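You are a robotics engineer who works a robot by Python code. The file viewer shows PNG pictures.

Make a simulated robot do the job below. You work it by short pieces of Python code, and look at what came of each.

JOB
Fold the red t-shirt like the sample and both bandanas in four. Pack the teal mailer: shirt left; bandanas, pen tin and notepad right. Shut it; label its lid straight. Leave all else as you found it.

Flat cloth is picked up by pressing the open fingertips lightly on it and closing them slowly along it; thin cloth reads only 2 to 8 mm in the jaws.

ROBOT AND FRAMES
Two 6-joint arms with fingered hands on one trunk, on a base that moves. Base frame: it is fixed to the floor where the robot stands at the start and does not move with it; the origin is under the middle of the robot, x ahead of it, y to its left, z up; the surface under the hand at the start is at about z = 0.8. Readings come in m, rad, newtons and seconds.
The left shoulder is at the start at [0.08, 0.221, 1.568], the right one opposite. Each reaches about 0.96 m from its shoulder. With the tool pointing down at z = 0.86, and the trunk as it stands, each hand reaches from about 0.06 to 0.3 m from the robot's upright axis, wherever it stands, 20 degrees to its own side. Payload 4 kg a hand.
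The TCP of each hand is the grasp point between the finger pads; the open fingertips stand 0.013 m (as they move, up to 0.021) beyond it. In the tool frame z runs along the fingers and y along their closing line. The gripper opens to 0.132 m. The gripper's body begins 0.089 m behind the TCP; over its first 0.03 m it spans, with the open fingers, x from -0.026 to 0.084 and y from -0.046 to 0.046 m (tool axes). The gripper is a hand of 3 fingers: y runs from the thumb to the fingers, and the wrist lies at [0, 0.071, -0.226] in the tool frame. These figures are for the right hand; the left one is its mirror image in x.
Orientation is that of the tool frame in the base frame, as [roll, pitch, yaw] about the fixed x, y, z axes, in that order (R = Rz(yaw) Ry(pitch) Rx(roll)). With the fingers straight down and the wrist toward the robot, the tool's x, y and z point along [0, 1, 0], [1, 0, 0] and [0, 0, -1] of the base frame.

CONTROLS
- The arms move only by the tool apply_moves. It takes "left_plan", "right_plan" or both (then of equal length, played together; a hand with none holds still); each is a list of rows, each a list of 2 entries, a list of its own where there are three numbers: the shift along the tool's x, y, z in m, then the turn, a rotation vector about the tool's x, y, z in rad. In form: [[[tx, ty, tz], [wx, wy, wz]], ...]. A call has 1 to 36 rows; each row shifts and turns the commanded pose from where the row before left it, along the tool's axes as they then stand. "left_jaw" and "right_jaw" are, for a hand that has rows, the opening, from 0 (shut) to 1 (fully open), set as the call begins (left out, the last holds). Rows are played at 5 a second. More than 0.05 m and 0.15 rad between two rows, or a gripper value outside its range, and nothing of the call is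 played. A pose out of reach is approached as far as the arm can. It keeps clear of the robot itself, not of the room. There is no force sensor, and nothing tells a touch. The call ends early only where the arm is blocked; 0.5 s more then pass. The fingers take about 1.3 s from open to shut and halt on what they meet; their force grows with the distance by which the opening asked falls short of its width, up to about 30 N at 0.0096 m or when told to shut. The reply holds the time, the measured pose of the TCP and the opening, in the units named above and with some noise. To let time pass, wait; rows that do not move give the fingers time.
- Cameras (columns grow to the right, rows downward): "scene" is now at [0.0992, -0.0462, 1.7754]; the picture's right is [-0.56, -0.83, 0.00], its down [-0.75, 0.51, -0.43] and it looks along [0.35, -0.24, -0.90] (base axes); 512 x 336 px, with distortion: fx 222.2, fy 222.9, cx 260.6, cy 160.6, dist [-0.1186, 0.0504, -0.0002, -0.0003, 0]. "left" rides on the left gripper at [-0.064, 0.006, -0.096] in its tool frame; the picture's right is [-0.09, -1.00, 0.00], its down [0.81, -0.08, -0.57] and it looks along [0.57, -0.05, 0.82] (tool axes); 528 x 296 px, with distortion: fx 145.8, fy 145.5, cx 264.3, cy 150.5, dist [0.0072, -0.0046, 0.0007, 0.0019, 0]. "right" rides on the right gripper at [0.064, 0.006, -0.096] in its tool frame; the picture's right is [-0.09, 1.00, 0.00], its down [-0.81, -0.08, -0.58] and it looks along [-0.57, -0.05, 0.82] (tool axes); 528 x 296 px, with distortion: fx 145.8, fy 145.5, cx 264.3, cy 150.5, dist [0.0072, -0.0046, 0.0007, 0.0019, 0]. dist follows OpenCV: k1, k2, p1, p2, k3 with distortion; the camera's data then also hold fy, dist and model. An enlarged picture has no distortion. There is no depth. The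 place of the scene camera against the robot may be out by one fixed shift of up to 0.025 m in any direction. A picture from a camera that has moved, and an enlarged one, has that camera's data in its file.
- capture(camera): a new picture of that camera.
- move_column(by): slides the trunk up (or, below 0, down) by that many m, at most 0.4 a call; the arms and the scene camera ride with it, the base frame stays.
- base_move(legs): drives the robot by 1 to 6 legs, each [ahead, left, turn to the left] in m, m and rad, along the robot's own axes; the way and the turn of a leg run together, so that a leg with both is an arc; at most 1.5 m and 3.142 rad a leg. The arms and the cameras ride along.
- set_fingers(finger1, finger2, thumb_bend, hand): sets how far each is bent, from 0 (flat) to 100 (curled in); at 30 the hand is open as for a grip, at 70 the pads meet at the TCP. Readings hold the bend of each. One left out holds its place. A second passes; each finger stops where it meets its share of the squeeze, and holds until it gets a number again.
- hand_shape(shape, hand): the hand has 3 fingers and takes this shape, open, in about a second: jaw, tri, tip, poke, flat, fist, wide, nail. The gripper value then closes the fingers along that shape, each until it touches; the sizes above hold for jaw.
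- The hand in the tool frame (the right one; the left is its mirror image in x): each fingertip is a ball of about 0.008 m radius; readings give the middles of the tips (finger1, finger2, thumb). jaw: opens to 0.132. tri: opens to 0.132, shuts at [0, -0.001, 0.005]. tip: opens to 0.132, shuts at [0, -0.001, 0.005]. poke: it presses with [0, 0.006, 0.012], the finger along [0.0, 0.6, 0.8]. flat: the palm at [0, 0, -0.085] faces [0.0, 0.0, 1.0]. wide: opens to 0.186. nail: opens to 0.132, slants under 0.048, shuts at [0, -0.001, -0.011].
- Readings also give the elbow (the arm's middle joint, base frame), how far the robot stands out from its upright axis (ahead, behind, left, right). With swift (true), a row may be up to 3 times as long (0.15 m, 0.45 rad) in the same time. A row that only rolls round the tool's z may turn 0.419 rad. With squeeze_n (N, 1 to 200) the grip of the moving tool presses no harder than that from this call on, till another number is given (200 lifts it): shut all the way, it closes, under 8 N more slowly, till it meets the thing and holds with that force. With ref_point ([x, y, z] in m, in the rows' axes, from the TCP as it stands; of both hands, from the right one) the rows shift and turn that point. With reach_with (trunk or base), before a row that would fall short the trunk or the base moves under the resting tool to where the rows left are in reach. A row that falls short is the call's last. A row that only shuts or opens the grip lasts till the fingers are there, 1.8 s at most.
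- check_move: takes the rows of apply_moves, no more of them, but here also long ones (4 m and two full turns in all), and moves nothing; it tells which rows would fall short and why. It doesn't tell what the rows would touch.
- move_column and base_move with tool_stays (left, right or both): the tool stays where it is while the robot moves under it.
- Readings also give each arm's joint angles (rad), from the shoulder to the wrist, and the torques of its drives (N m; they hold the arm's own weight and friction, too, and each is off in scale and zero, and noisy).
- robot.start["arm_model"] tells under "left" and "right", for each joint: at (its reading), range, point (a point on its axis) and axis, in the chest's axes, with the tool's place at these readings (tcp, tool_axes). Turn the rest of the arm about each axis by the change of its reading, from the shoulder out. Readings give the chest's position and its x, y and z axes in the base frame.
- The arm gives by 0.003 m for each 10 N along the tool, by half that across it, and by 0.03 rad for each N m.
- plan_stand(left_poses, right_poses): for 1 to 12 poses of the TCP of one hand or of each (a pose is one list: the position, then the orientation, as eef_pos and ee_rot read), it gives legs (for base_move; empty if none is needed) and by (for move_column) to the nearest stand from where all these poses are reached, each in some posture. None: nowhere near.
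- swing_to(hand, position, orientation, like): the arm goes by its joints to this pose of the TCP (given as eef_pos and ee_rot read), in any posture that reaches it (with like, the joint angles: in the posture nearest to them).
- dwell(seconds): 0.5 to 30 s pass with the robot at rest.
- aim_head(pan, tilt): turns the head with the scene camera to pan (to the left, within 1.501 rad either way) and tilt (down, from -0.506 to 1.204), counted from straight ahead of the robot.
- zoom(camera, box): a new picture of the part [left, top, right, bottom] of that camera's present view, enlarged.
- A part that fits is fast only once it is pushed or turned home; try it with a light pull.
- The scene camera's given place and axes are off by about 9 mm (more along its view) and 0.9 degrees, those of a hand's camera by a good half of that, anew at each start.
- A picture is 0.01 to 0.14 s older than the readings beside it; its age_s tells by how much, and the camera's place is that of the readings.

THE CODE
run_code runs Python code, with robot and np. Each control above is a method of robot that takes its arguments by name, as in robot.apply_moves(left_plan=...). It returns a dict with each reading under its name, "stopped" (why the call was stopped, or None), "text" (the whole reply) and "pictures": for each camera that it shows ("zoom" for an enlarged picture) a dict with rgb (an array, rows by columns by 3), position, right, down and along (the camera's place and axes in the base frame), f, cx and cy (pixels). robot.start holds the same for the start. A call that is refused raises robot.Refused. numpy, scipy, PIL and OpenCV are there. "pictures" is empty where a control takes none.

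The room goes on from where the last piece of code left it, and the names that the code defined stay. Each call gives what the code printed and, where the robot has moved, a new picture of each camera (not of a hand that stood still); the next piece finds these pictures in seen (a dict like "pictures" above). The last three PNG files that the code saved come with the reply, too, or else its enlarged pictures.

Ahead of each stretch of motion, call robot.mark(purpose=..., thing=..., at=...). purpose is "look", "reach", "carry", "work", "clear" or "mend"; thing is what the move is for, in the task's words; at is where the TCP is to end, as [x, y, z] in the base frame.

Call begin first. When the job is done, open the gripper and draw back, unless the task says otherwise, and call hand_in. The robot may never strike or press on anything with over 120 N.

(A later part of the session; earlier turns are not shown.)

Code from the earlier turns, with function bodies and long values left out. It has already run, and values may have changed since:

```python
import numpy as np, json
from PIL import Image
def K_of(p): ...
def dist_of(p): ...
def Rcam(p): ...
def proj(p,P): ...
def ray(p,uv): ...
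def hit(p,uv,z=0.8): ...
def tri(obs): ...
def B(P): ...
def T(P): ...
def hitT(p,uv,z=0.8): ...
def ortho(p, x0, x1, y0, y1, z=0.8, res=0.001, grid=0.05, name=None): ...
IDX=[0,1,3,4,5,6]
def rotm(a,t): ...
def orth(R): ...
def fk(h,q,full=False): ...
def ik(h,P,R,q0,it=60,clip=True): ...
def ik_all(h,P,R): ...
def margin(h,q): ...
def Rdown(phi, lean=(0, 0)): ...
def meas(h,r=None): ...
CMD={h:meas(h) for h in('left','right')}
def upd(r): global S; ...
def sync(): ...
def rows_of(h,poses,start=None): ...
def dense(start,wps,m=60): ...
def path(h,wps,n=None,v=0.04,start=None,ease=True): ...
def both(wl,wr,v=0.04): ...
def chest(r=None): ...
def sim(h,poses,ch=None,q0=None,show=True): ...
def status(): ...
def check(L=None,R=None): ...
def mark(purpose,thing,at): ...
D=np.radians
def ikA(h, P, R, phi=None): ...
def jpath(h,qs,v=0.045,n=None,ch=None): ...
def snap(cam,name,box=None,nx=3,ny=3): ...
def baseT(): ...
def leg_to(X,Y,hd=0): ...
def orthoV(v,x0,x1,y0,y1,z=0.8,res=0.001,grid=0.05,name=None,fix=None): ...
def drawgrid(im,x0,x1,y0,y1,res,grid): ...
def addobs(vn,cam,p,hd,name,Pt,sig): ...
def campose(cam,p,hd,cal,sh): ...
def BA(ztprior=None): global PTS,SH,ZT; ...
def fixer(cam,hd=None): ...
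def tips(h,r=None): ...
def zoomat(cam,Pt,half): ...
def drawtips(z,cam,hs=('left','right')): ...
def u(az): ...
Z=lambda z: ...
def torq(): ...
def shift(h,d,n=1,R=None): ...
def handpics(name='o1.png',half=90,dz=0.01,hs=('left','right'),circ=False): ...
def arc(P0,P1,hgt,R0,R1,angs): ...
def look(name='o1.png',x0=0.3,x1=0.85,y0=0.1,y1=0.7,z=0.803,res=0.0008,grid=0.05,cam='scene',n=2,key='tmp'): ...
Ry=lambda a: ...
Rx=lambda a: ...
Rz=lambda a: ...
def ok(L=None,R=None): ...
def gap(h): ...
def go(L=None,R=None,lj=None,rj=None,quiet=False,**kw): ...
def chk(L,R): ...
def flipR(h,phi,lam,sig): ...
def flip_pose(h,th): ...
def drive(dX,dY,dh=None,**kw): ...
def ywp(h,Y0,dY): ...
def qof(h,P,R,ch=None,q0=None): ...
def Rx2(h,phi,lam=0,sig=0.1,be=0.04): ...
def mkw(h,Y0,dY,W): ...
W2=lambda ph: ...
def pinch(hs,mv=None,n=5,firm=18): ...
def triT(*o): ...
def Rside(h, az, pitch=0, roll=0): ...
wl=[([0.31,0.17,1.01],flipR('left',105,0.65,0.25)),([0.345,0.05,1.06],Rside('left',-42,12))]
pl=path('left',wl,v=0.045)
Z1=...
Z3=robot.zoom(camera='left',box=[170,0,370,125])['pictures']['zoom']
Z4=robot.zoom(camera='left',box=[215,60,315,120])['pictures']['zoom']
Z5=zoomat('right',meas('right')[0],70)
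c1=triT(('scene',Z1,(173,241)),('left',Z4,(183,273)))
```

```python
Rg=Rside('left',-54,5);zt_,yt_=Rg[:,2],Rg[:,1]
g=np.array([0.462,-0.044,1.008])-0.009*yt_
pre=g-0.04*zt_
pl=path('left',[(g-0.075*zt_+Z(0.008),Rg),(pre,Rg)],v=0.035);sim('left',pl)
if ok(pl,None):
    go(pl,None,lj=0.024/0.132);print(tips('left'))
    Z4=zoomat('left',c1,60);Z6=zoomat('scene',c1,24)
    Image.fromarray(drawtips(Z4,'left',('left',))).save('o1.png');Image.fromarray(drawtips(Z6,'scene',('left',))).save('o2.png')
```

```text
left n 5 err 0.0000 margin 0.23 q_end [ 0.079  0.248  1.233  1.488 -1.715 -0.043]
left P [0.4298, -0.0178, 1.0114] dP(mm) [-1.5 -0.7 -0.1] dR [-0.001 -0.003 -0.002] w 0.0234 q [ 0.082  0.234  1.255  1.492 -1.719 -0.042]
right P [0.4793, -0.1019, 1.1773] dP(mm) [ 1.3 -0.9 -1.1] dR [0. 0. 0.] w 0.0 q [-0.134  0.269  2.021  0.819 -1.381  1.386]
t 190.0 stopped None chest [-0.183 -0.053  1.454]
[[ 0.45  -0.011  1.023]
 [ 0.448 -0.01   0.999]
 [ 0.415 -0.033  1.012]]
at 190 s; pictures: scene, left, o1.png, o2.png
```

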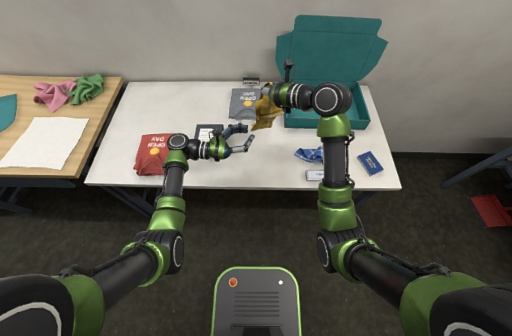

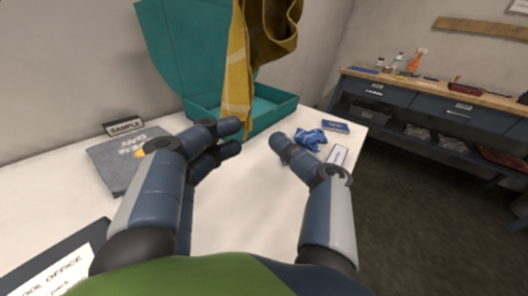

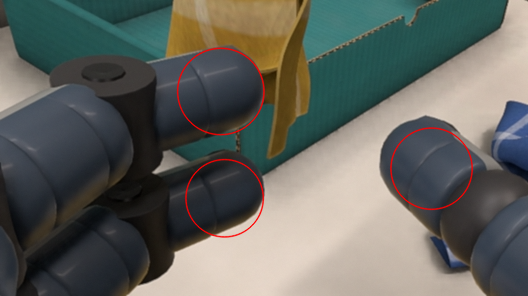

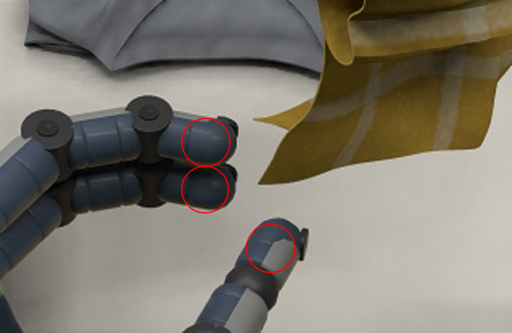

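```python
g2=g-0.003*zt_-Z(0.004)
go(path('left',[(g2,Rg)],v=0.015),None,quiet=True)
Z4=zoomat('left',c1,70)
go(shift('left',0.005*yt_,3),None,lj=0,squeeze_n=18);print(gap('left'))
Z5=zoomat('left',c1,70);Z6=zoomat('scene',c1,24)
```

```text
left P [0.4578, -0.0437, 1.0048] dP(mm) [0.8 0.3 0.5] dR [-0.001 -0.003 -0.003] w 0.0001 q [ 0.024  0.318  1.119  1.492 -1.658 -0.089]
right P [0.4794, -0.1019, 1.1774] dP(mm) [ 1.5 -0.9 -1. ] dR [0. 0. 0.] w 0.0 q [-0.134  0.269  2.021  0.819 -1.381  1.386]
t 192.6 stopped None chest [-0.181 -0.053  1.454]
[14.2 13.9]
at 193 s; pictures: scene, left, 606_zoom.png, 609_zoom.png, 611_zoom.png
```

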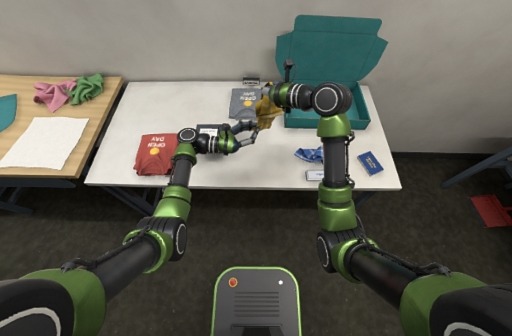

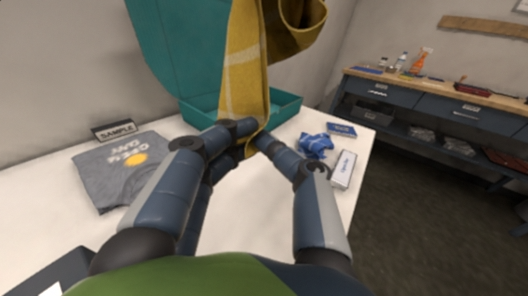

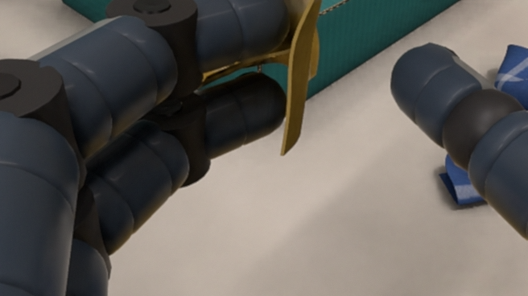

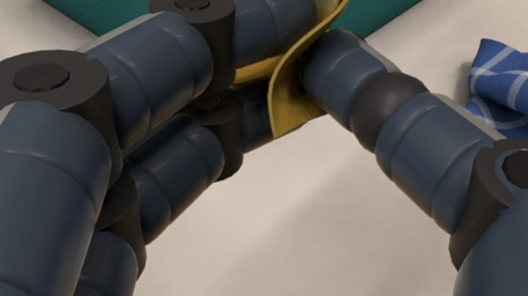

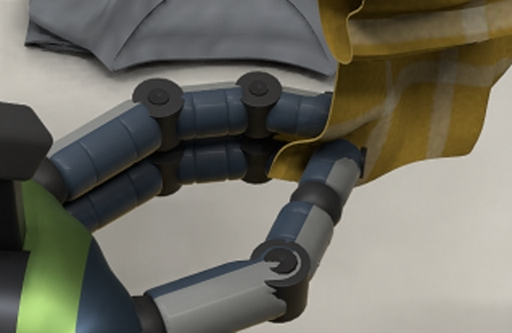

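```python
PL,RL=CMD['left'];PR,RR=CMD['right']
wl=[(PL+[0,0.003,0.012],RL),([0.47,-0.02,1.10],Rside('left',-45,20)),([0.48,-0.01,1.19],Rside('left',-35,30))]
wr=[(PR+[-0.02,-0.03,0.01],RR),([0.39,-0.19,1.13],Rside('right',28,25)),([0.35,-0.17,1.03],Rside('right',40,10))]
pl,pr=both(wl,wr,v=0.04);sim('left',pl);sim('right',pr)
if ok(pl,pr):
    mark('mend','yellow bandana',pl[-1][0])
    go(pl,pr,rj=0.04/0.132);print(gap('left'))
    Z3=zoomat('right',np.array([0.48,-0.01,0.96]),150)
    Z1=zoomat('scene',np.array([0.48,-0.01,0.98]),50)
```

```text
left n 9 err 0.0000 margin 0.35 q_end [-0.021  0.381  1.858  1.134 -1.658  1.047]
right n 9 err 0.0000 margin 0.32 q_end [ 0.278 -0.099  1.754  1.448 -1.692  0.183]
left P [0.4815, -0.012, 1.1891] dP(mm) [ 1.5 -2.  -0.9] dR [ 0.     0.001 -0.002] w 0.0001 q [-0.019  0.38   1.862  1.138 -1.66   1.047]
right P [0.3518, -0.1693, 1.029] dP(mm) [ 1.8  0.7 -1. ] dR [0.001 0.007 0.001] w 0.0415 q [ 0.274 -0.103  1.766  1.447 -1.689  0.195]
t 199.4 stopped None chest [-0.184 -0.054  1.453]
[10.8  8.2]
at 200 s; pictures: scene, right, left, 616_zoom.png, 618_zoom.png
```

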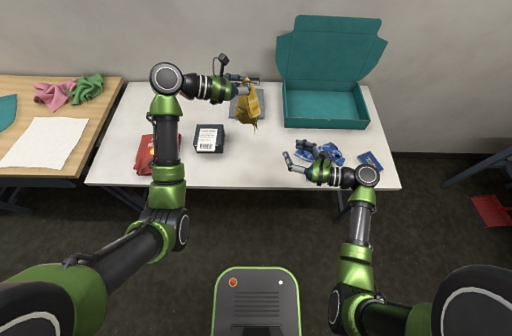

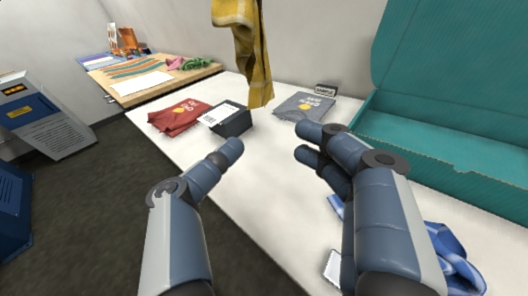

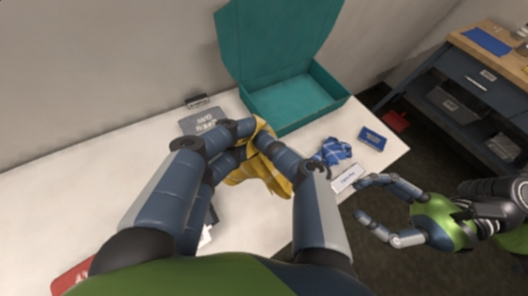

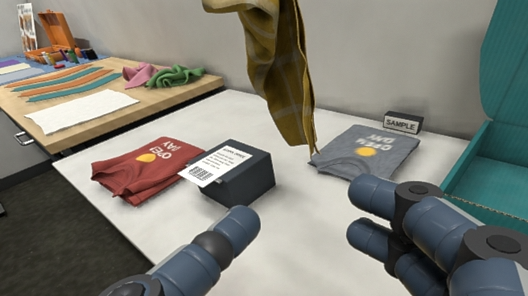

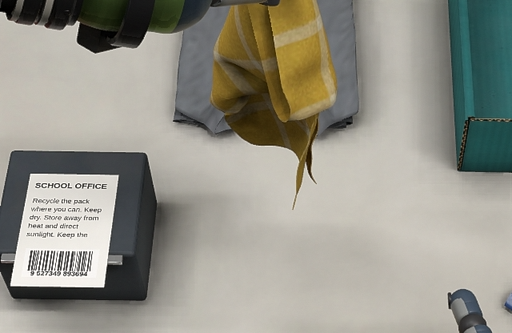

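```python
Za=zoomat('left',meas('left')[0],60)
Zb=robot.zoom(camera='right',box=[160,0,340,120])['pictures']['zoom']
Zc=zoomat('scene',meas('left')[0]-Z(0.05),34)
```

```text
at 203 s; pictures: 621_zoom.png, 622_zoom.png, 624_zoom.png
```

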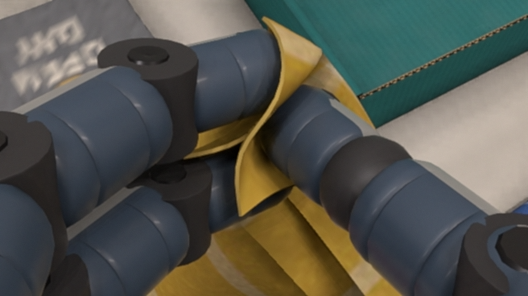

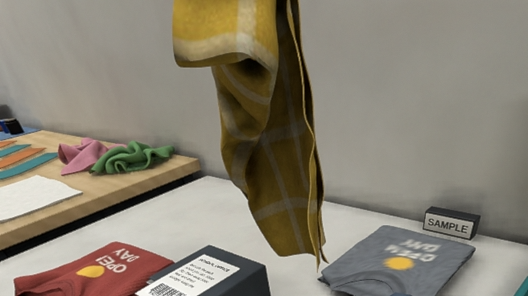

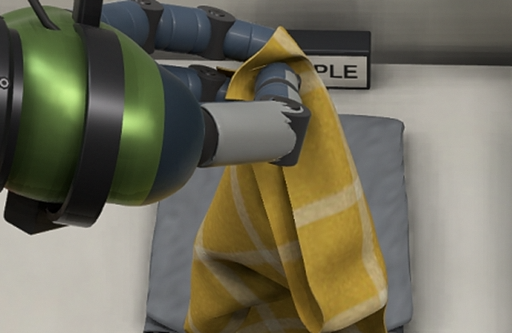

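```python
Zb=robot.zoom(camera='right',box=[225,65,305,115])['pictures']['zoom']
Zc=zoomat('scene',np.array([0.45,-0.04,0.93]),24)
Zd=zoomat('left',np.array([0.45,-0.04,0.93]),45)
```

```text
at 203 s; pictures: 625_zoom.png, 627_zoom.png, 629_zoom.png
```

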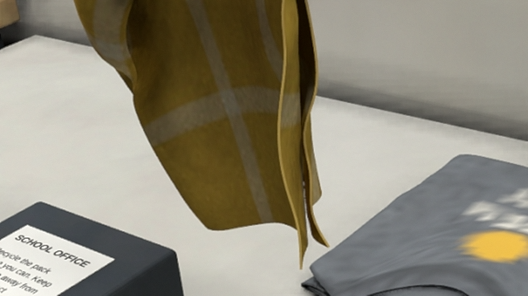

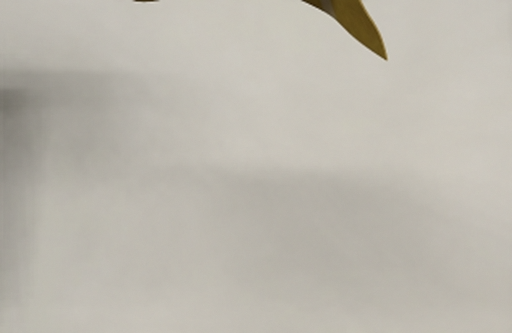

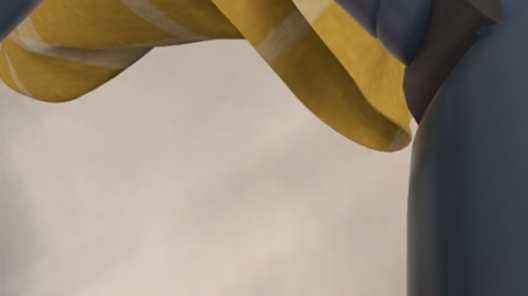

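```python
Zc=zoomat('scene',np.array([0.50,-0.03,0.95]),24)
```

```text
at 203 s; pictures: 631_zoom.png
```

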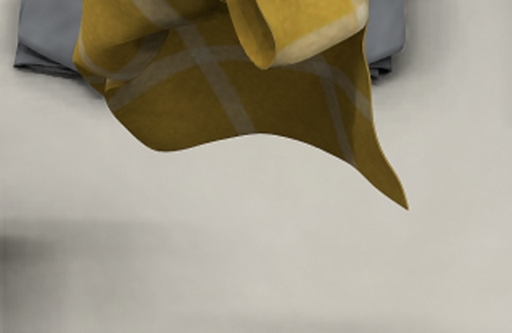

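```python
cA=triT(('scene',Zc,(408,209)),('right',Zb,(301,269)))
fo=triT(('scene',Zc,(160,151)),('right',Zb,(212,229)))
s1=triT(('scene',Zc,(371,120)),('right',Zb,(279,115)))
b1=triT(('scene',Zc,(250,133)),('right',Zb,(267,223)))
f=fixer('right')(Zb);o=T(f['position'])
for uv in((301,269),(329,247),(305,205),(312,100)):
    d=T(ray(f,uv)[0]);print(uv,d,o+d*np.linalg.norm(cA-o),o+d*(np.linalg.norm(cA-o)+0.02))
```

```text
[ 0.465 -0.084  0.98 ] [array([-0. ,  0.1]), array([ 0.1, -0.1])]
[0.521 0.008 0.941] [array([ 0.4, -1.3]), array([-0.8,  1. ])]
[ 0.475 -0.071  1.017] [array([ 1. , -1.8]), array([-1.9,  1.9])]
[ 0.518 -0.026  0.955] [array([-0.5,  1.3]), array([ 1. , -1.1])]
(301, 269) [ 0.668  0.546 -0.505] [ 0.465 -0.084  0.98 ] [ 0.478 -0.073  0.97 ]
(329, 247) [ 0.696  0.528 -0.487] [ 0.472 -0.089  0.985] [ 0.486 -0.078  0.975]
(305, 205) [ 0.698  0.56  -0.446] [ 0.472 -0.081  0.995] [ 0.486 -0.069  0.986]
(312, 100) [ 0.739  0.575 -0.352] [ 0.483 -0.077  1.02 ] [ 0.498 -0.065  1.013]
at 203 s; pictures: none, as the robot has not moved
```

```python
Rg=Rside('right',42,3);zt_=Rg[:,2]
g=np.array([0.4855,-0.070,0.993])
pr=path('right',[(g-0.09*zt_+Z(0.008),Rg),(g-0.045*zt_,Rg),(g,Rg)],v=0.03);sim('right',pr)
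if ok(None,pr):
    mark('mend','yellow bandana',g)
    go(None,pr,quiet=True)
    Za=zoomat('right',g,70)
    go(None,shift('right',[0,0,0],3),rj=0,squeeze_n=18);print(gap('left'),gap('right'))
    Zb=zoomat('right',g,70)
```

```text
right n 8 err 0.0000 margin 0.33 q_end [ 0.002  0.292  1.093  1.558 -1.428 -0.148]
left P [0.4814, -0.0119, 1.189] dP(mm) [ 1.4 -1.9 -1. ] dR [-0.001 -0.002 -0.001] w 0.0001 q [-0.019  0.379  1.866  1.138 -1.66   1.047]
right P [0.4868, -0.0707, 0.9912] dP(mm) [ 1.3 -0.7 -1.8] dR [-0.001  0.001  0.003] w 0.0 q [ 0.     0.281  1.11   1.553 -1.428 -0.145]
t 208.0 stopped None chest [-0.183 -0.053  1.453]
[10.8  8.2] [ 9.3 11.4]
at 208 s; pictures: scene, right, 635_zoom.png, 638_zoom.png
```

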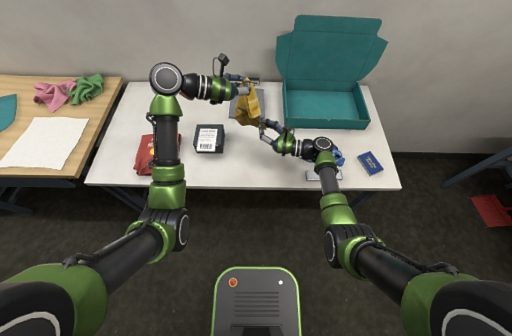

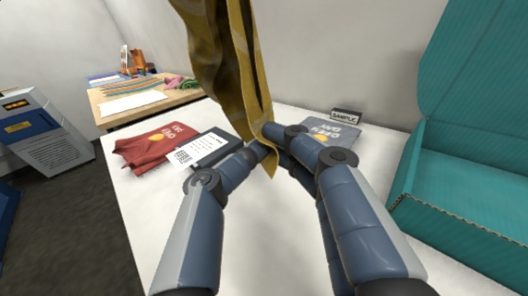

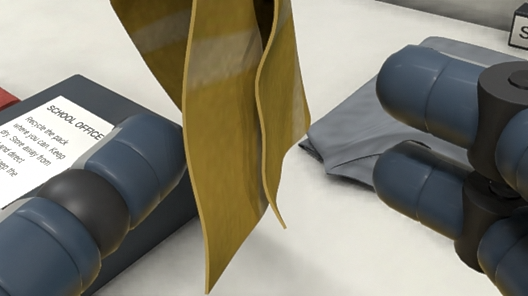

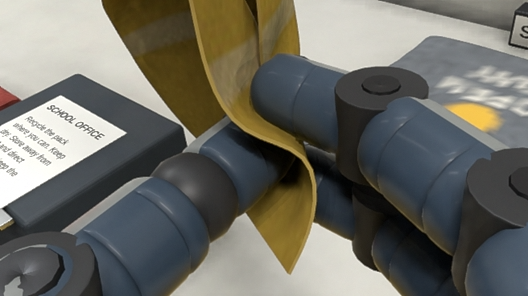

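```python
def Rflat(h,lam,az=0,roll=0):
    # thumb toward the robot / below; lam: lean forward in deg; az inward in deg; roll: toward the camera-on-top posture, deg
    s=1 if h=='left' else -1
    return Rz(D(-s*az))@rotm([0,1,0],-D(lam))@Rdown(D(s*roll))
wl=[([0.47,0.025,1.17],Rflat('left',60,28,55)),([0.455,0.056,1.13],Rflat('left',62,15,12))]
wr=[([0.475,-0.135,1.045],Rflat('right',76,30,55)),([0.455,-0.162,1.13],Rflat('right',62,15,12))]
pl,pr=both(wl,wr,v=0.04);print(sim('left',pl)[-1]);sim('right',pr)
print(np.round([np.linalg.norm(a[0]-b[0]) for a,b in zip(pl,pr)],3))
if ok(pl,pr):
    mark('work','yellow bandana',pl[-1][0])
    go(pl,pr);print(gap('left'),gap('right'))
    Z1=zoomat('scene',np.array([0.455,-0.05,1.06]),70)
    handpics('o2.png',half=170,dz=0.04);Image.fromarray(Z1['rgb']).save('o1.png')
```

```text
left n 11 err 0.0000 margin 0.04 q_end [-0.14   0.245  2.051  0.19  -1.914  0.111]
[-0.14   0.245  0.     2.051  0.19  -1.914  0.111]
right n 11 err 0.0000 margin 0.09 q_end [-0.128  0.243  2.053  0.197 -1.915  0.104]
[0.205 0.203 0.202 0.203 0.203 0.204 0.205 0.208 0.212 0.216 0.218]
left P [0.4554, 0.0555, 1.129] dP(mm) [ 0.4 -0.5 -1. ] dR [-0.002  0.005 -0.008] w 0.0001 q [-0.131  0.241  2.061  0.201 -1.925  0.103]
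right P [0.455, -0.1621, 1.1302] dP(mm) [ 0.  -0.1  0.2] dR [ 0.002  0.004 -0.003] w 0.0 q [-0.134  0.239  2.061  0.194 -1.92   0.113]
t 214.8 stopped None chest [-0.183 -0.054  1.453]
[11.   8.2] [ 7.7 11.4]
at 215 s; pictures: scene, right, left, o2.png, o1.png
```

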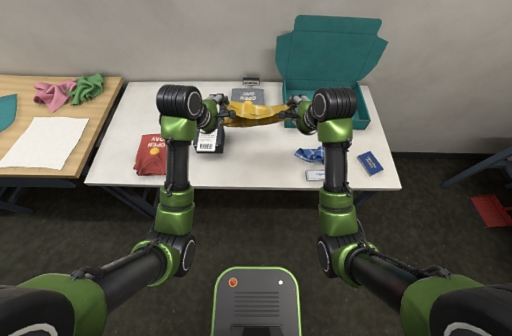

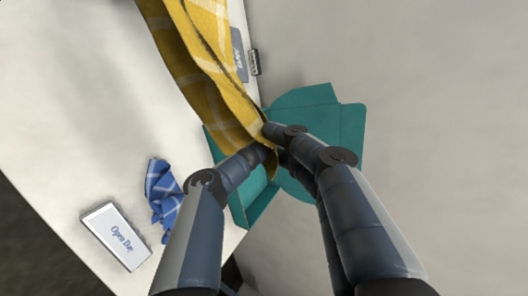

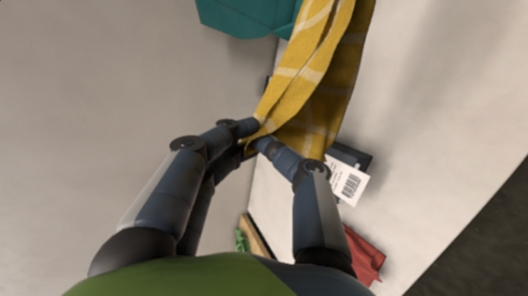

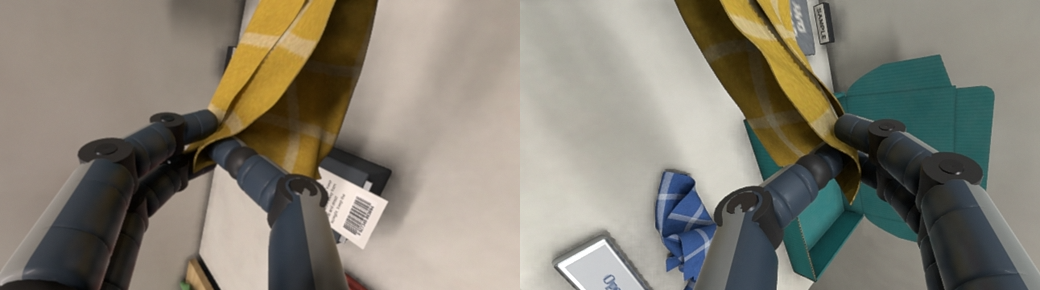

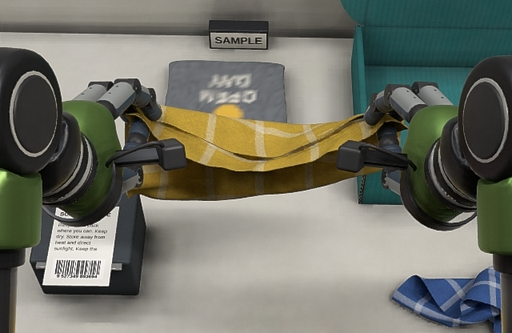

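```python
mark('work','yellow bandana',[0.305,0.003,0.824])
upd(robot.move_column(by=-0.14));sync()
drive(0.0,-0.058);status()
YC=-0.113
W=[(0.452,0.945,62,12,8,0.228),(0.43,0.915,64,10,5,0.232),(0.385,0.885,72,8,0,0.233),(0.34,0.85,80,6,0,0.233),(0.305,0.826,85,6,0,0.233)]
wl=[([x,YC+w/2,z],Rflat('left',lam,az,ro)) for x,z,lam,az,ro,w in W];wr=[([x,YC-w/2,z],Rflat('right',lam,az,ro)) for x,z,lam,az,ro,w in W]
pl,pr=both(wl,wr,v=0.02);ql=sim('left',pl);qr=sim('right',pr)
# second fold preview
def near_pose(th,Y0,Y1,X=0.303,z0=0.826,z1=0.835,H=0.095,rmax=150):
    s=(1-np.cos(D(th)))/2
    return np.array([X,Y0+(Y1-Y0)*s,z0+(z1-z0)*s+H*np.sin(D(th))]),rotm([1,0,0],np.sign(Y0-Y1)*D(rmax*th/180))@pl[-1][1]
def far_pose(th,Y0,Y1,X=0.405,z0=0.814,z1=0.832,H=0.10):
    s=(1-np.cos(D(th)))/2
    return np.array([X,Y0+(Y1-Y0)*s,z0+(z1-z0)*s+H*np.sin(D(th))]),Rdown(D(-90),(0.1*np.sin(D(th)),0.7*th/180))
ths=np.arange(0,181,20)
n2=[near_pose(t,0.003,-0.229) for t in ths];f2=[far_pose(t,-0.002,-0.222) for t in ths]
print(sim('left',n2,q0=ql[-1])[:,IDX])
mid=[([0.30,-0.26,0.90],Rflat('right',70,5,30)),([0.38,-0.15,0.92],Rdown(D(-70),(0.4,0.1)))]
sim('right',mid+f2,q0=qr[-1])
print(chk(pl[::3]+[pl[-1]]*3+n2,pr[::3]+[pr[-1]]+mid+f2)[:600])
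```

```text
base [-0.186 -0.109  0.002] None
left P [0.4566, -0.0013, 0.9896] dP(mm) [0. 0. 0.] dR [0. 0. 0.] w 0.0001 q [-0.134  0.237  2.063  0.194 -1.915  0.103]
right P [0.4562, -0.2192, 0.9883] dP(mm) [0. 0. 0.] dR [0. 0. 0.] w 0.0 q [-0.134  0.239  2.059  0.194 -1.916  0.112]
t 219.6 stopped None chest [-0.183 -0.111  1.315]
left n 14 err 0.0000 margin 0.13 q_end [-0.409 -0.448  2.001 -0.297 -0.815  0.423]
right n 14 err 0.0000 margin 0.13 q_end [-0.38  -0.454  2.003 -0.27  -0.801  0.389]
left n 10 err 0.0000 margin 0.06 q_end [-1.125  0.399  0.603 -2.073 -1.951 -0.478]
[[-0.415 -0.452  2.004 -0.302 -0.815  0.432]
 [-0.552 -0.416  2.084 -0.573 -1.094  0.441]
 [-0.708 -0.337  2.099 -0.804 -1.375  0.362]
 [-0.851 -0.228  2.04  -1.027 -1.604  0.217]
 [-0.962 -0.109  1.912 -1.247 -1.756  0.044]
 [-1.042  0.005  1.728 -1.453 -1.84  -0.12 ]
 [-1.095  0.109  1.5   -1.637 -1.881 -0.256]
 [-1.124  0.204  1.241 -1.798 -1.901 -0.361]
 [-1.134  0.295  0.95  -1.942 -1.918 -0.437]
 [-1.125  0.399  0.603 -2.073 -1.951 -0.478]]
right n 12 err 0.0000 margin 0.20 q_end [ 0.176  0.39   1.22   1.405 -1.751  1.581]
left hand would fall short: row 15, 16, 17 (row 15: the arm would meet the other arm; short by 0.036 m and 0.262 rad; another posture of the arm reaches the last pose; with reach_with the robot looks for a place from which the rows are in reach)
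left fingertips at the last pose, as now bent (base frame): [[0.129, -0.356, 0.826], [0.12, -0.373, 0.839], [0.125, -0.36, 0.84]]
right fingertips at the last pose, as now bent (base frame): [[0.22, -0.416, 0.827], [0.198, -0.405, 0.825], [0.212, -0.406, 0.833]]
at 220 s; pictures: scene, right, left
```

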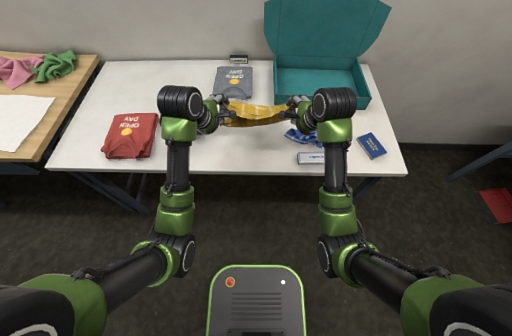

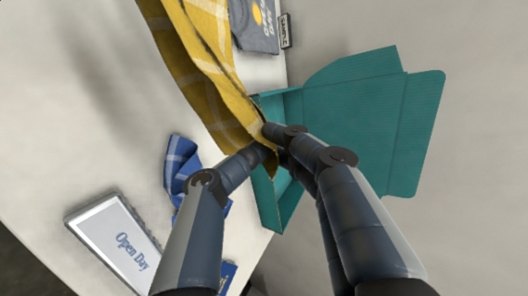

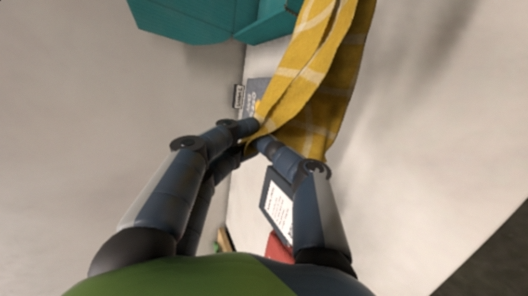

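```python
if ok(pl,pr):
    go(pl,pr);print(gap('left'),gap('right'))
    a=look('o1.png',x0=0.24,x1=0.54,y0=-0.32,y1=0.10,z=0.803,res=0.0005,grid=0.02)
    handpics('o2.png',half=170,dz=0.0)
```

```text
left P [0.3051, 0.0032, 0.8263] dP(mm) [ 0.1 -0.3  0.3] dR [-0.003 -0.004 -0.001] w 0.0001 q [-0.408 -0.454  2.007 -0.293 -0.808  0.424]
right P [0.3046, -0.2306, 0.8282] dP(mm) [-0.4 -1.1  2.2] dR [ 0.005  0.    -0.001] w 0.0 q [-0.393 -0.463  2.018 -0.278 -0.808  0.405]
t 227.7 stopped None chest [-0.186 -0.112  1.314]
[11.   8.2] [ 7.7 11.4]
at 229 s; pictures: scene, right, left, o1.png, o2.png
```

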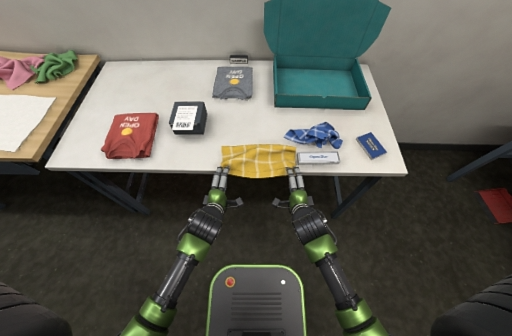

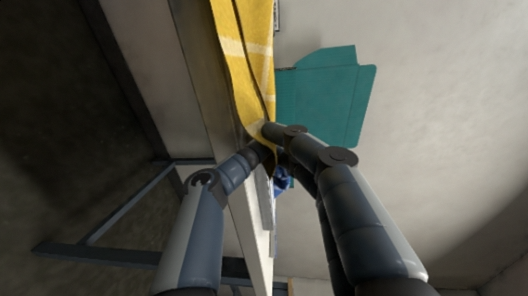

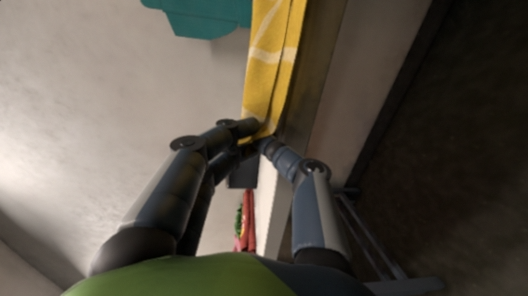

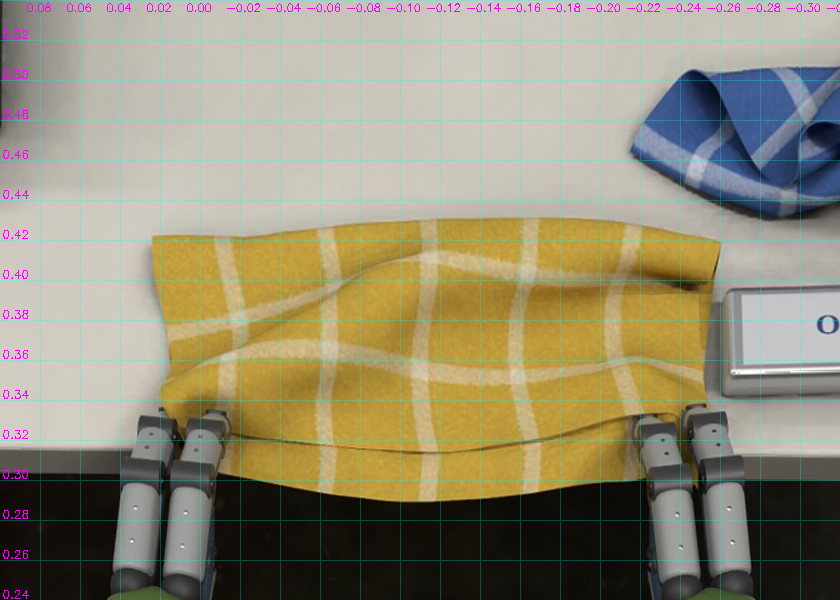

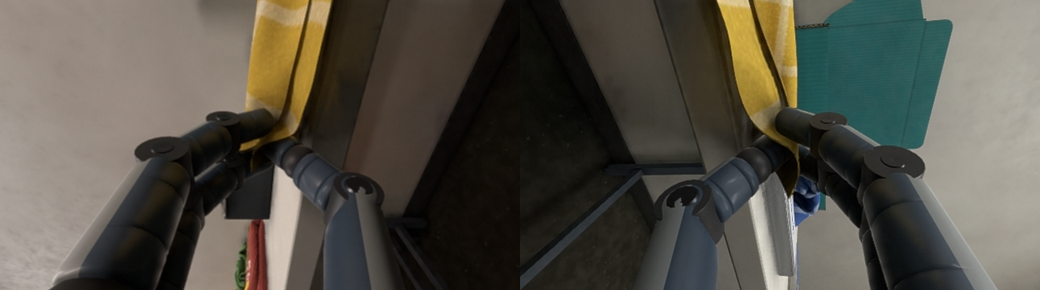

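```python
PR,RR=CMD['right']
mark('work','yellow bandana',[0.326,-0.17,0.818])
Rs=Rflat('right',45,10,25)
pr=[(PR,RR)]+path('right',[(PR+[-0.025,-0.002,0.003],RR),([0.285,-0.215,0.862],Rflat('right',68,8,10))],v=0.03)
pr2=path('right',[([0.335,-0.18,0.865],Rs),([0.353,-0.172,0.84],Rs),([0.352,-0.172,0.8175],Rs)],v=0.025,start=pr[-1])
pr3=path('right',[([0.329,-0.172,0.8175],Rs)],n=4,start=pr2[-1])
sim('right',pr+pr2+pr3)
if ok(None,pr+pr2+pr3):
    go(None,pr,rj=0.025/0.132,quiet=True)
    go(None,pr2,rj=0.002/0.132);print(tips('right'))
    a=look('o1.png',x0=0.24,x1=0.50,y0=-0.32,y1=0.08,z=0.803,res=0.0005,grid=0.02)
```

```text
right n 21 err 0.0000 margin 0.12 q_end [-0.318 -0.059  1.987  0.259 -1.749  0.538]
left P [0.3056, 0.0032, 0.826] dP(mm) [ 0.6 -0.3  0. ] dR [-0.003 -0.002 -0.   ] w 0.0001 q [-0.408 -0.454  2.007 -0.293 -0.808  0.424]
right P [0.3524, -0.1727, 0.8188] dP(mm) [ 0.4 -0.7  1.3] dR [ 0.001 -0.002 -0.002] w 0.0001 q [-0.305 -0.012  1.944  0.26  -1.751  0.527]
t 234.3 stopped None chest [-0.186 -0.112  1.314]
[[ 0.36  -0.162  0.822]
 [ 0.357 -0.185  0.814]
 [ 0.354 -0.173  0.818]]
at 234 s; pictures: scene, right, o1.png
```

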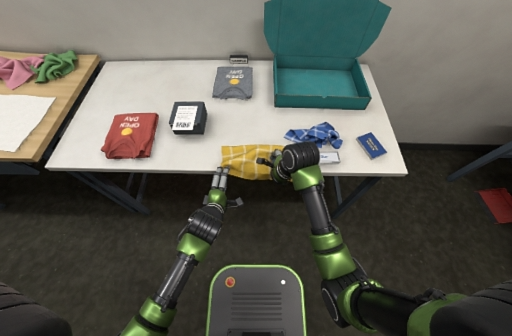

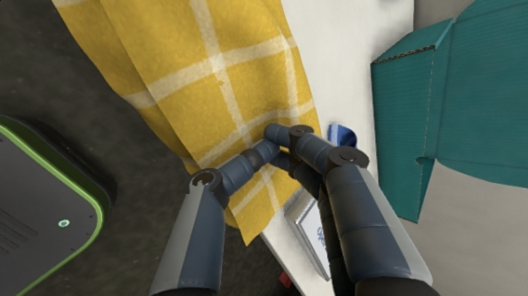

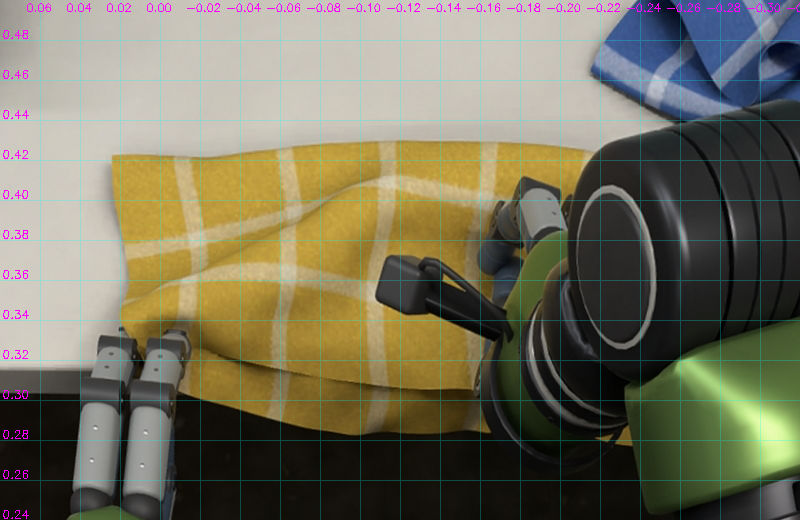

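```python
P,R=CMD['right']
pr=[(P+d,R) for d in np.array([[0,0,-0.0055],[-0.004,0,-0.0058],[-0.011,-0.001,-0.0058],[-0.018,-0.002,-0.0058],[-0.023,-0.002,-0.0058],[-0.023,-0.002,-0.004],[-0.022,-0.002,0.015],[-0.015,-0.004,0.04]])]
go(None,pr)
a=look('o1.png',x0=0.24,x1=0.50,y0=-0.32,y1=0.08,z=0.803,res=0.0005,grid=0.02)
a=look('o2.png',cam='right',x0=0.24,x1=0.50,y0=-0.32,y1=0.08,z=0.803,res=0.0005,grid=0.02,n=3)
```

```text
left P [0.3056, 0.0033, 0.826] dP(mm) [ 0.6 -0.2  0. ] dR [-0.003 -0.002 -0.   ] w 0.0001 q [-0.408 -0.454  2.007 -0.293 -0.808  0.424]
right P [0.3353, -0.1782, 0.8586] dP(mm) [-1.7 -2.2  1.1] dR [ 0.001 -0.002 -0.002] w 0.0001 q [-0.307 -0.023  2.079  0.267 -1.871  0.564]
t 236.5 stopped None chest [-0.186 -0.112  1.314]
at 237 s; pictures: scene, right, o1.png, o2.png
```

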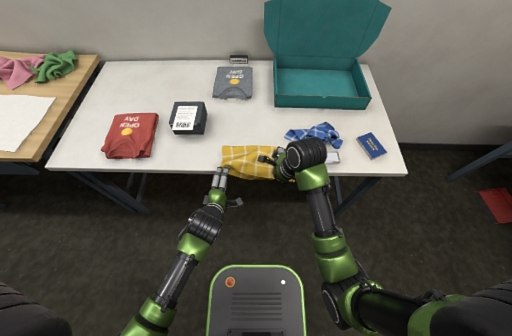

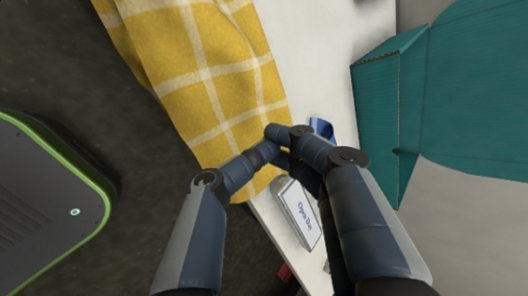

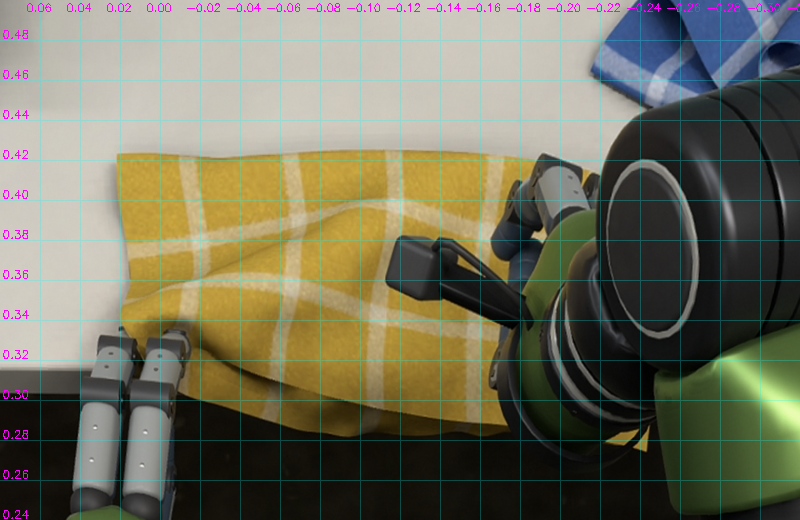

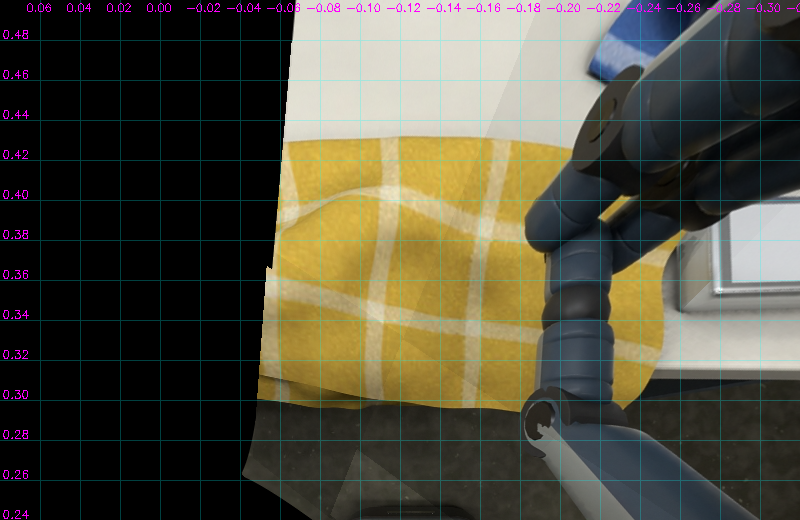

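```python
RN0=CMD['left'][1].copy()
def near2(th,Y0=0.0035,Y1=-0.240,X=0.304,z0=0.826,z1=0.830,H=0.088,rmax=155):
    s=(1-np.cos(D(th)))/2;sg=np.sign(Y0-Y1)
    az=np.interp(th,[0,60,110,180],[0,20,26,16])
    return np.array([X,Y0+(Y1-Y0)*s,z0+(z1-z0)*s+H*np.sin(D(th))]),Rz(-sg*D(az))@rotm([1,0,0],sg*D(rmax*th/180))@RN0
t1=[4,11,20,29,38,47,56,65,74,83,92,100,105];t2=[110,118,127,136,145,154,163,171,177,180]
l1=[near2(t) for t in t1];l2=[near2(t) for t in t2]
r1=path('right',[([0.36,-0.29,0.90],Rflat('right',38,8,50)),([0.44,-0.40,0.94],Rdown(D(-88),(0.3,0.15)))],n=len(t1))
print(sim('left',l1+l2)[::2,IDX]);sim('right',r1)
if ok(l1+l2,r1+[r1[-1]]*len(l2)):
    mark('work','yellow bandana',l2[-1][0])
    go(l1,r1,rj=0.04/0.132);print(gap('left'))
    Z1=zoomat('scene',np.array([0.37,-0.12,0.85]),55)
    Z2=zoomat('right',np.array([0.37,-0.15,0.85]),110)
```

```text
left n 23 err 0.0000 margin 0.35 q_end [-1.074  0.203  0.87  -2.276 -1.657 -0.446]
[[-0.408 -0.447  2.023 -0.318 -0.853  0.374]
 [-0.446 -0.44   2.093 -0.448 -0.978  0.221]
 [-0.529 -0.418  2.137 -0.628 -1.08   0.081]
 [-0.634 -0.385  2.138 -0.828 -1.138 -0.041]
 [-0.772 -0.325  2.081 -1.07  -1.223 -0.102]
 [-0.888 -0.253  1.974 -1.306 -1.285 -0.165]
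 [-0.948 -0.201  1.872 -1.47  -1.302 -0.205]
 [-1.005 -0.134  1.738 -1.634 -1.357 -0.238]
 [-1.06  -0.029  1.509 -1.843 -1.455 -0.291]
 [-1.084  0.07   1.259 -2.031 -1.539 -0.349]
 [-1.083  0.158  1.008 -2.194 -1.616 -0.41 ]
 [-1.074  0.203  0.87  -2.276 -1.657 -0.446]]
right n 13 err 0.0309 margin 0.00 q_end [ 0.341  0.474  1.64   0.989 -1.971  1.563]
right hand would fall short: row 5, 6, 7, 8 (row 5: joint 5 at its end (1 is at the shoulder); short by 0.026 m and 0.122 rad; another posture of the arm reaches the last pose; with reach_with the robot looks for a place from which the rows are in reach)
left fingertips at the last pose, as now bent (base frame): [[0.125, -0.368, 0.822], [0.111, -0.383, 0.834], [0.12, -0.372, 0.836]]
right fingertips at the last pose, as now bent (base frame): [[0.146, -0.588, 0.941], [0.127, -0.576, 0.934], [0.138, -0.579, 0.94]]
at 237 s; pictures: scene
```

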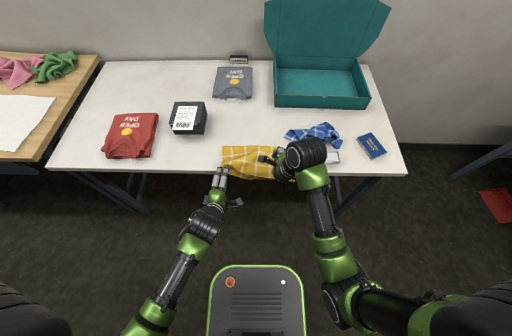

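```python
r1=path('right',[([0.37,-0.29,0.895],Rflat('right',48,8,58)),([0.45,-0.39,0.93],Rflat('right',35,5,95))],n=len(t1))
sim('right',r1)
if ok(l1+l2,r1+[r1[-1]]*len(l2)):
    mark('work','yellow bandana',l2[-1][0])
    go(l1,r1,rj=0.04/0.132);print(gap('left'))
    Z1=zoomat('scene',np.array([0.37,-0.12,0.85]),55)
    Z2=zoomat('right',np.array([0.37,-0.15,0.85]),110)
```

```text
right n 13 err 0.0000 margin 0.14 q_end [ 0.317  0.288  1.828  0.908 -1.714  1.359]
left P [0.3043, -0.1508, 0.9139] dP(mm) [ 0.3 -1.   0.4] dR [-0.    -0.    -0.007] w 0.0001 q [-0.96  -0.211  1.885 -1.471 -1.309 -0.202]
right P [0.4511, -0.3901, 0.9309] dP(mm) [ 1.1 -0.1  0.9] dR [-0.001  0.     0.001] w 0.0382 q [ 0.316  0.278  1.854  0.909 -1.721  1.367]
t 240.4 stopped None chest [-0.184 -0.113  1.314]
[10.5  7.7]
at 240 s; pictures: scene, right, left, 700_zoom.png, 702_zoom.png
```

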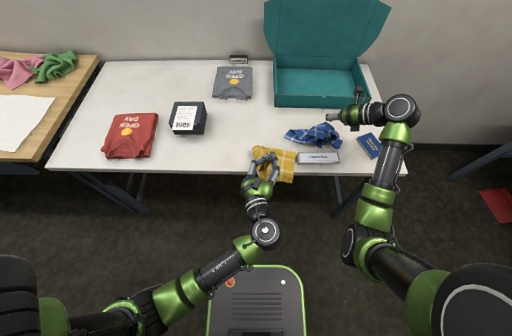

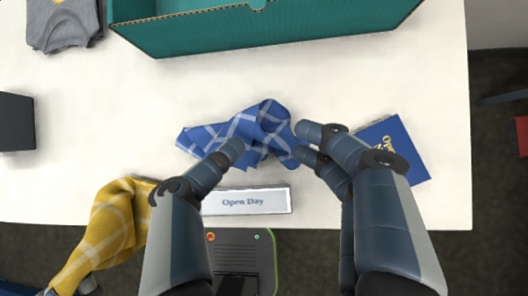

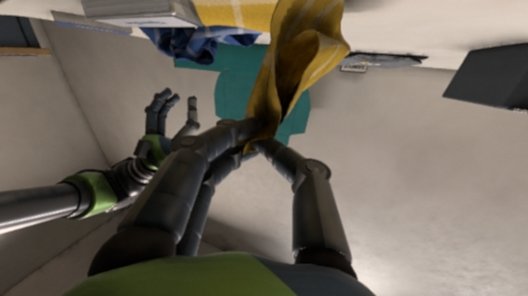

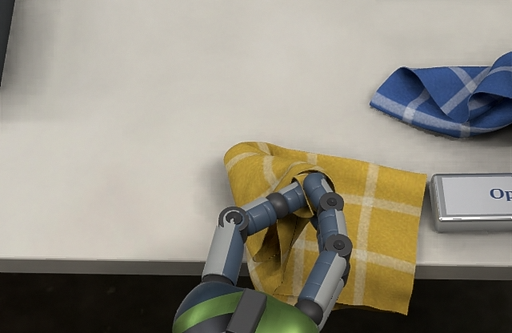

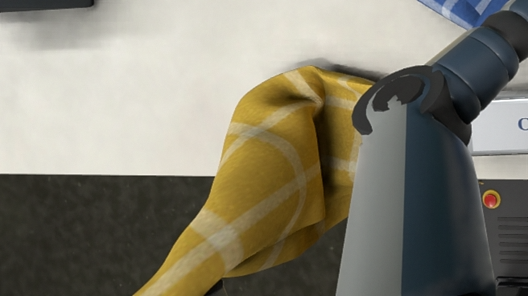

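```python
Z1=zoomat('scene',np.array([0.39,-0.11,0.84]),24)
Z3=zoomat('left',np.array([0.39,-0.11,0.83]),90)
Z2=zoomat('right',np.array([0.38,-0.12,0.84]),55)
```

```text
at 240 s; pictures: 705_zoom.png, 707_zoom.png, 709_zoom.png
```

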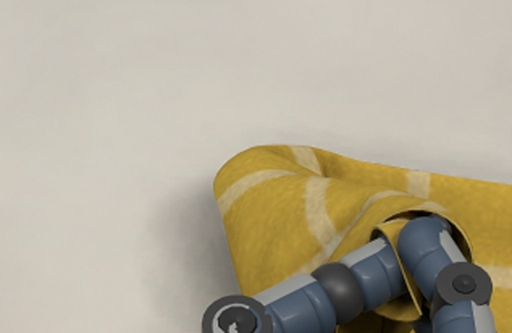

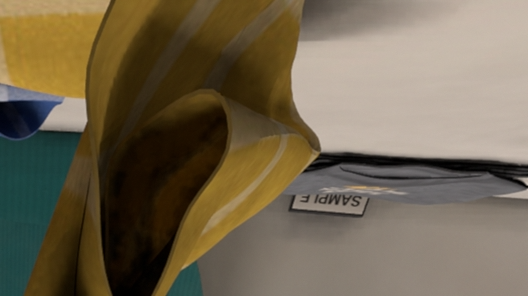

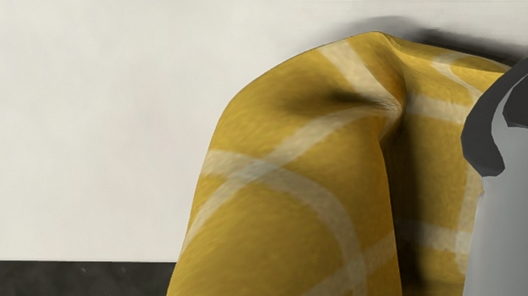

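```python
lb=[near2(t) for t in [100,92,83,74,65,56,47,38,29,20,11,4,0]]
lb=[(P+[0,0.006*i/12,0],R) for i,(P,R) in enumerate(lb)]
rb=path('right',[([0.47,-0.28,0.93],Rflat('right',25,0,102)),([0.45,-0.13,0.905],Rdown(D(-108),(0.15,0.05)))],n=13)
sim('right',rb)
if ok(lb,rb):
    mark('mend','yellow bandana',lb[-1][0])
    go(lb,rb);print(gap('left'))
    a=look('o1.png',x0=0.24,x1=0.50,y0=-0.32,y1=0.08,z=0.803,res=0.0005,grid=0.02)
    a=look('o2.png',cam='right',x0=0.24,x1=0.50,y0=-0.32,y1=0.08,z=0.803,res=0.0005,grid=0.02,n=3)
```

```text
right n 13 err 0.0000 margin 0.31 q_end [-0.24   0.454  1.604  0.592 -1.497  2.209]
left P [0.3037, 0.0072, 0.8288] dP(mm) [-0.3 -2.3  2.8] dR [-0.001  0.003  0.003] w 0.0001 q [-0.391 -0.468  2.023 -0.278 -0.81   0.398]
right P [0.4488, -0.13, 0.9069] dP(mm) [-1.2  0.   1.9] dR [-0.    -0.001  0.001] w 0.0382 q [-0.243  0.443  1.632  0.588 -1.506  2.218]
t 244.3 stopped None chest [-0.183 -0.111  1.313]
[10.5  5.2]
at 244 s; pictures: scene, right, left, o1.png, o2.png
```

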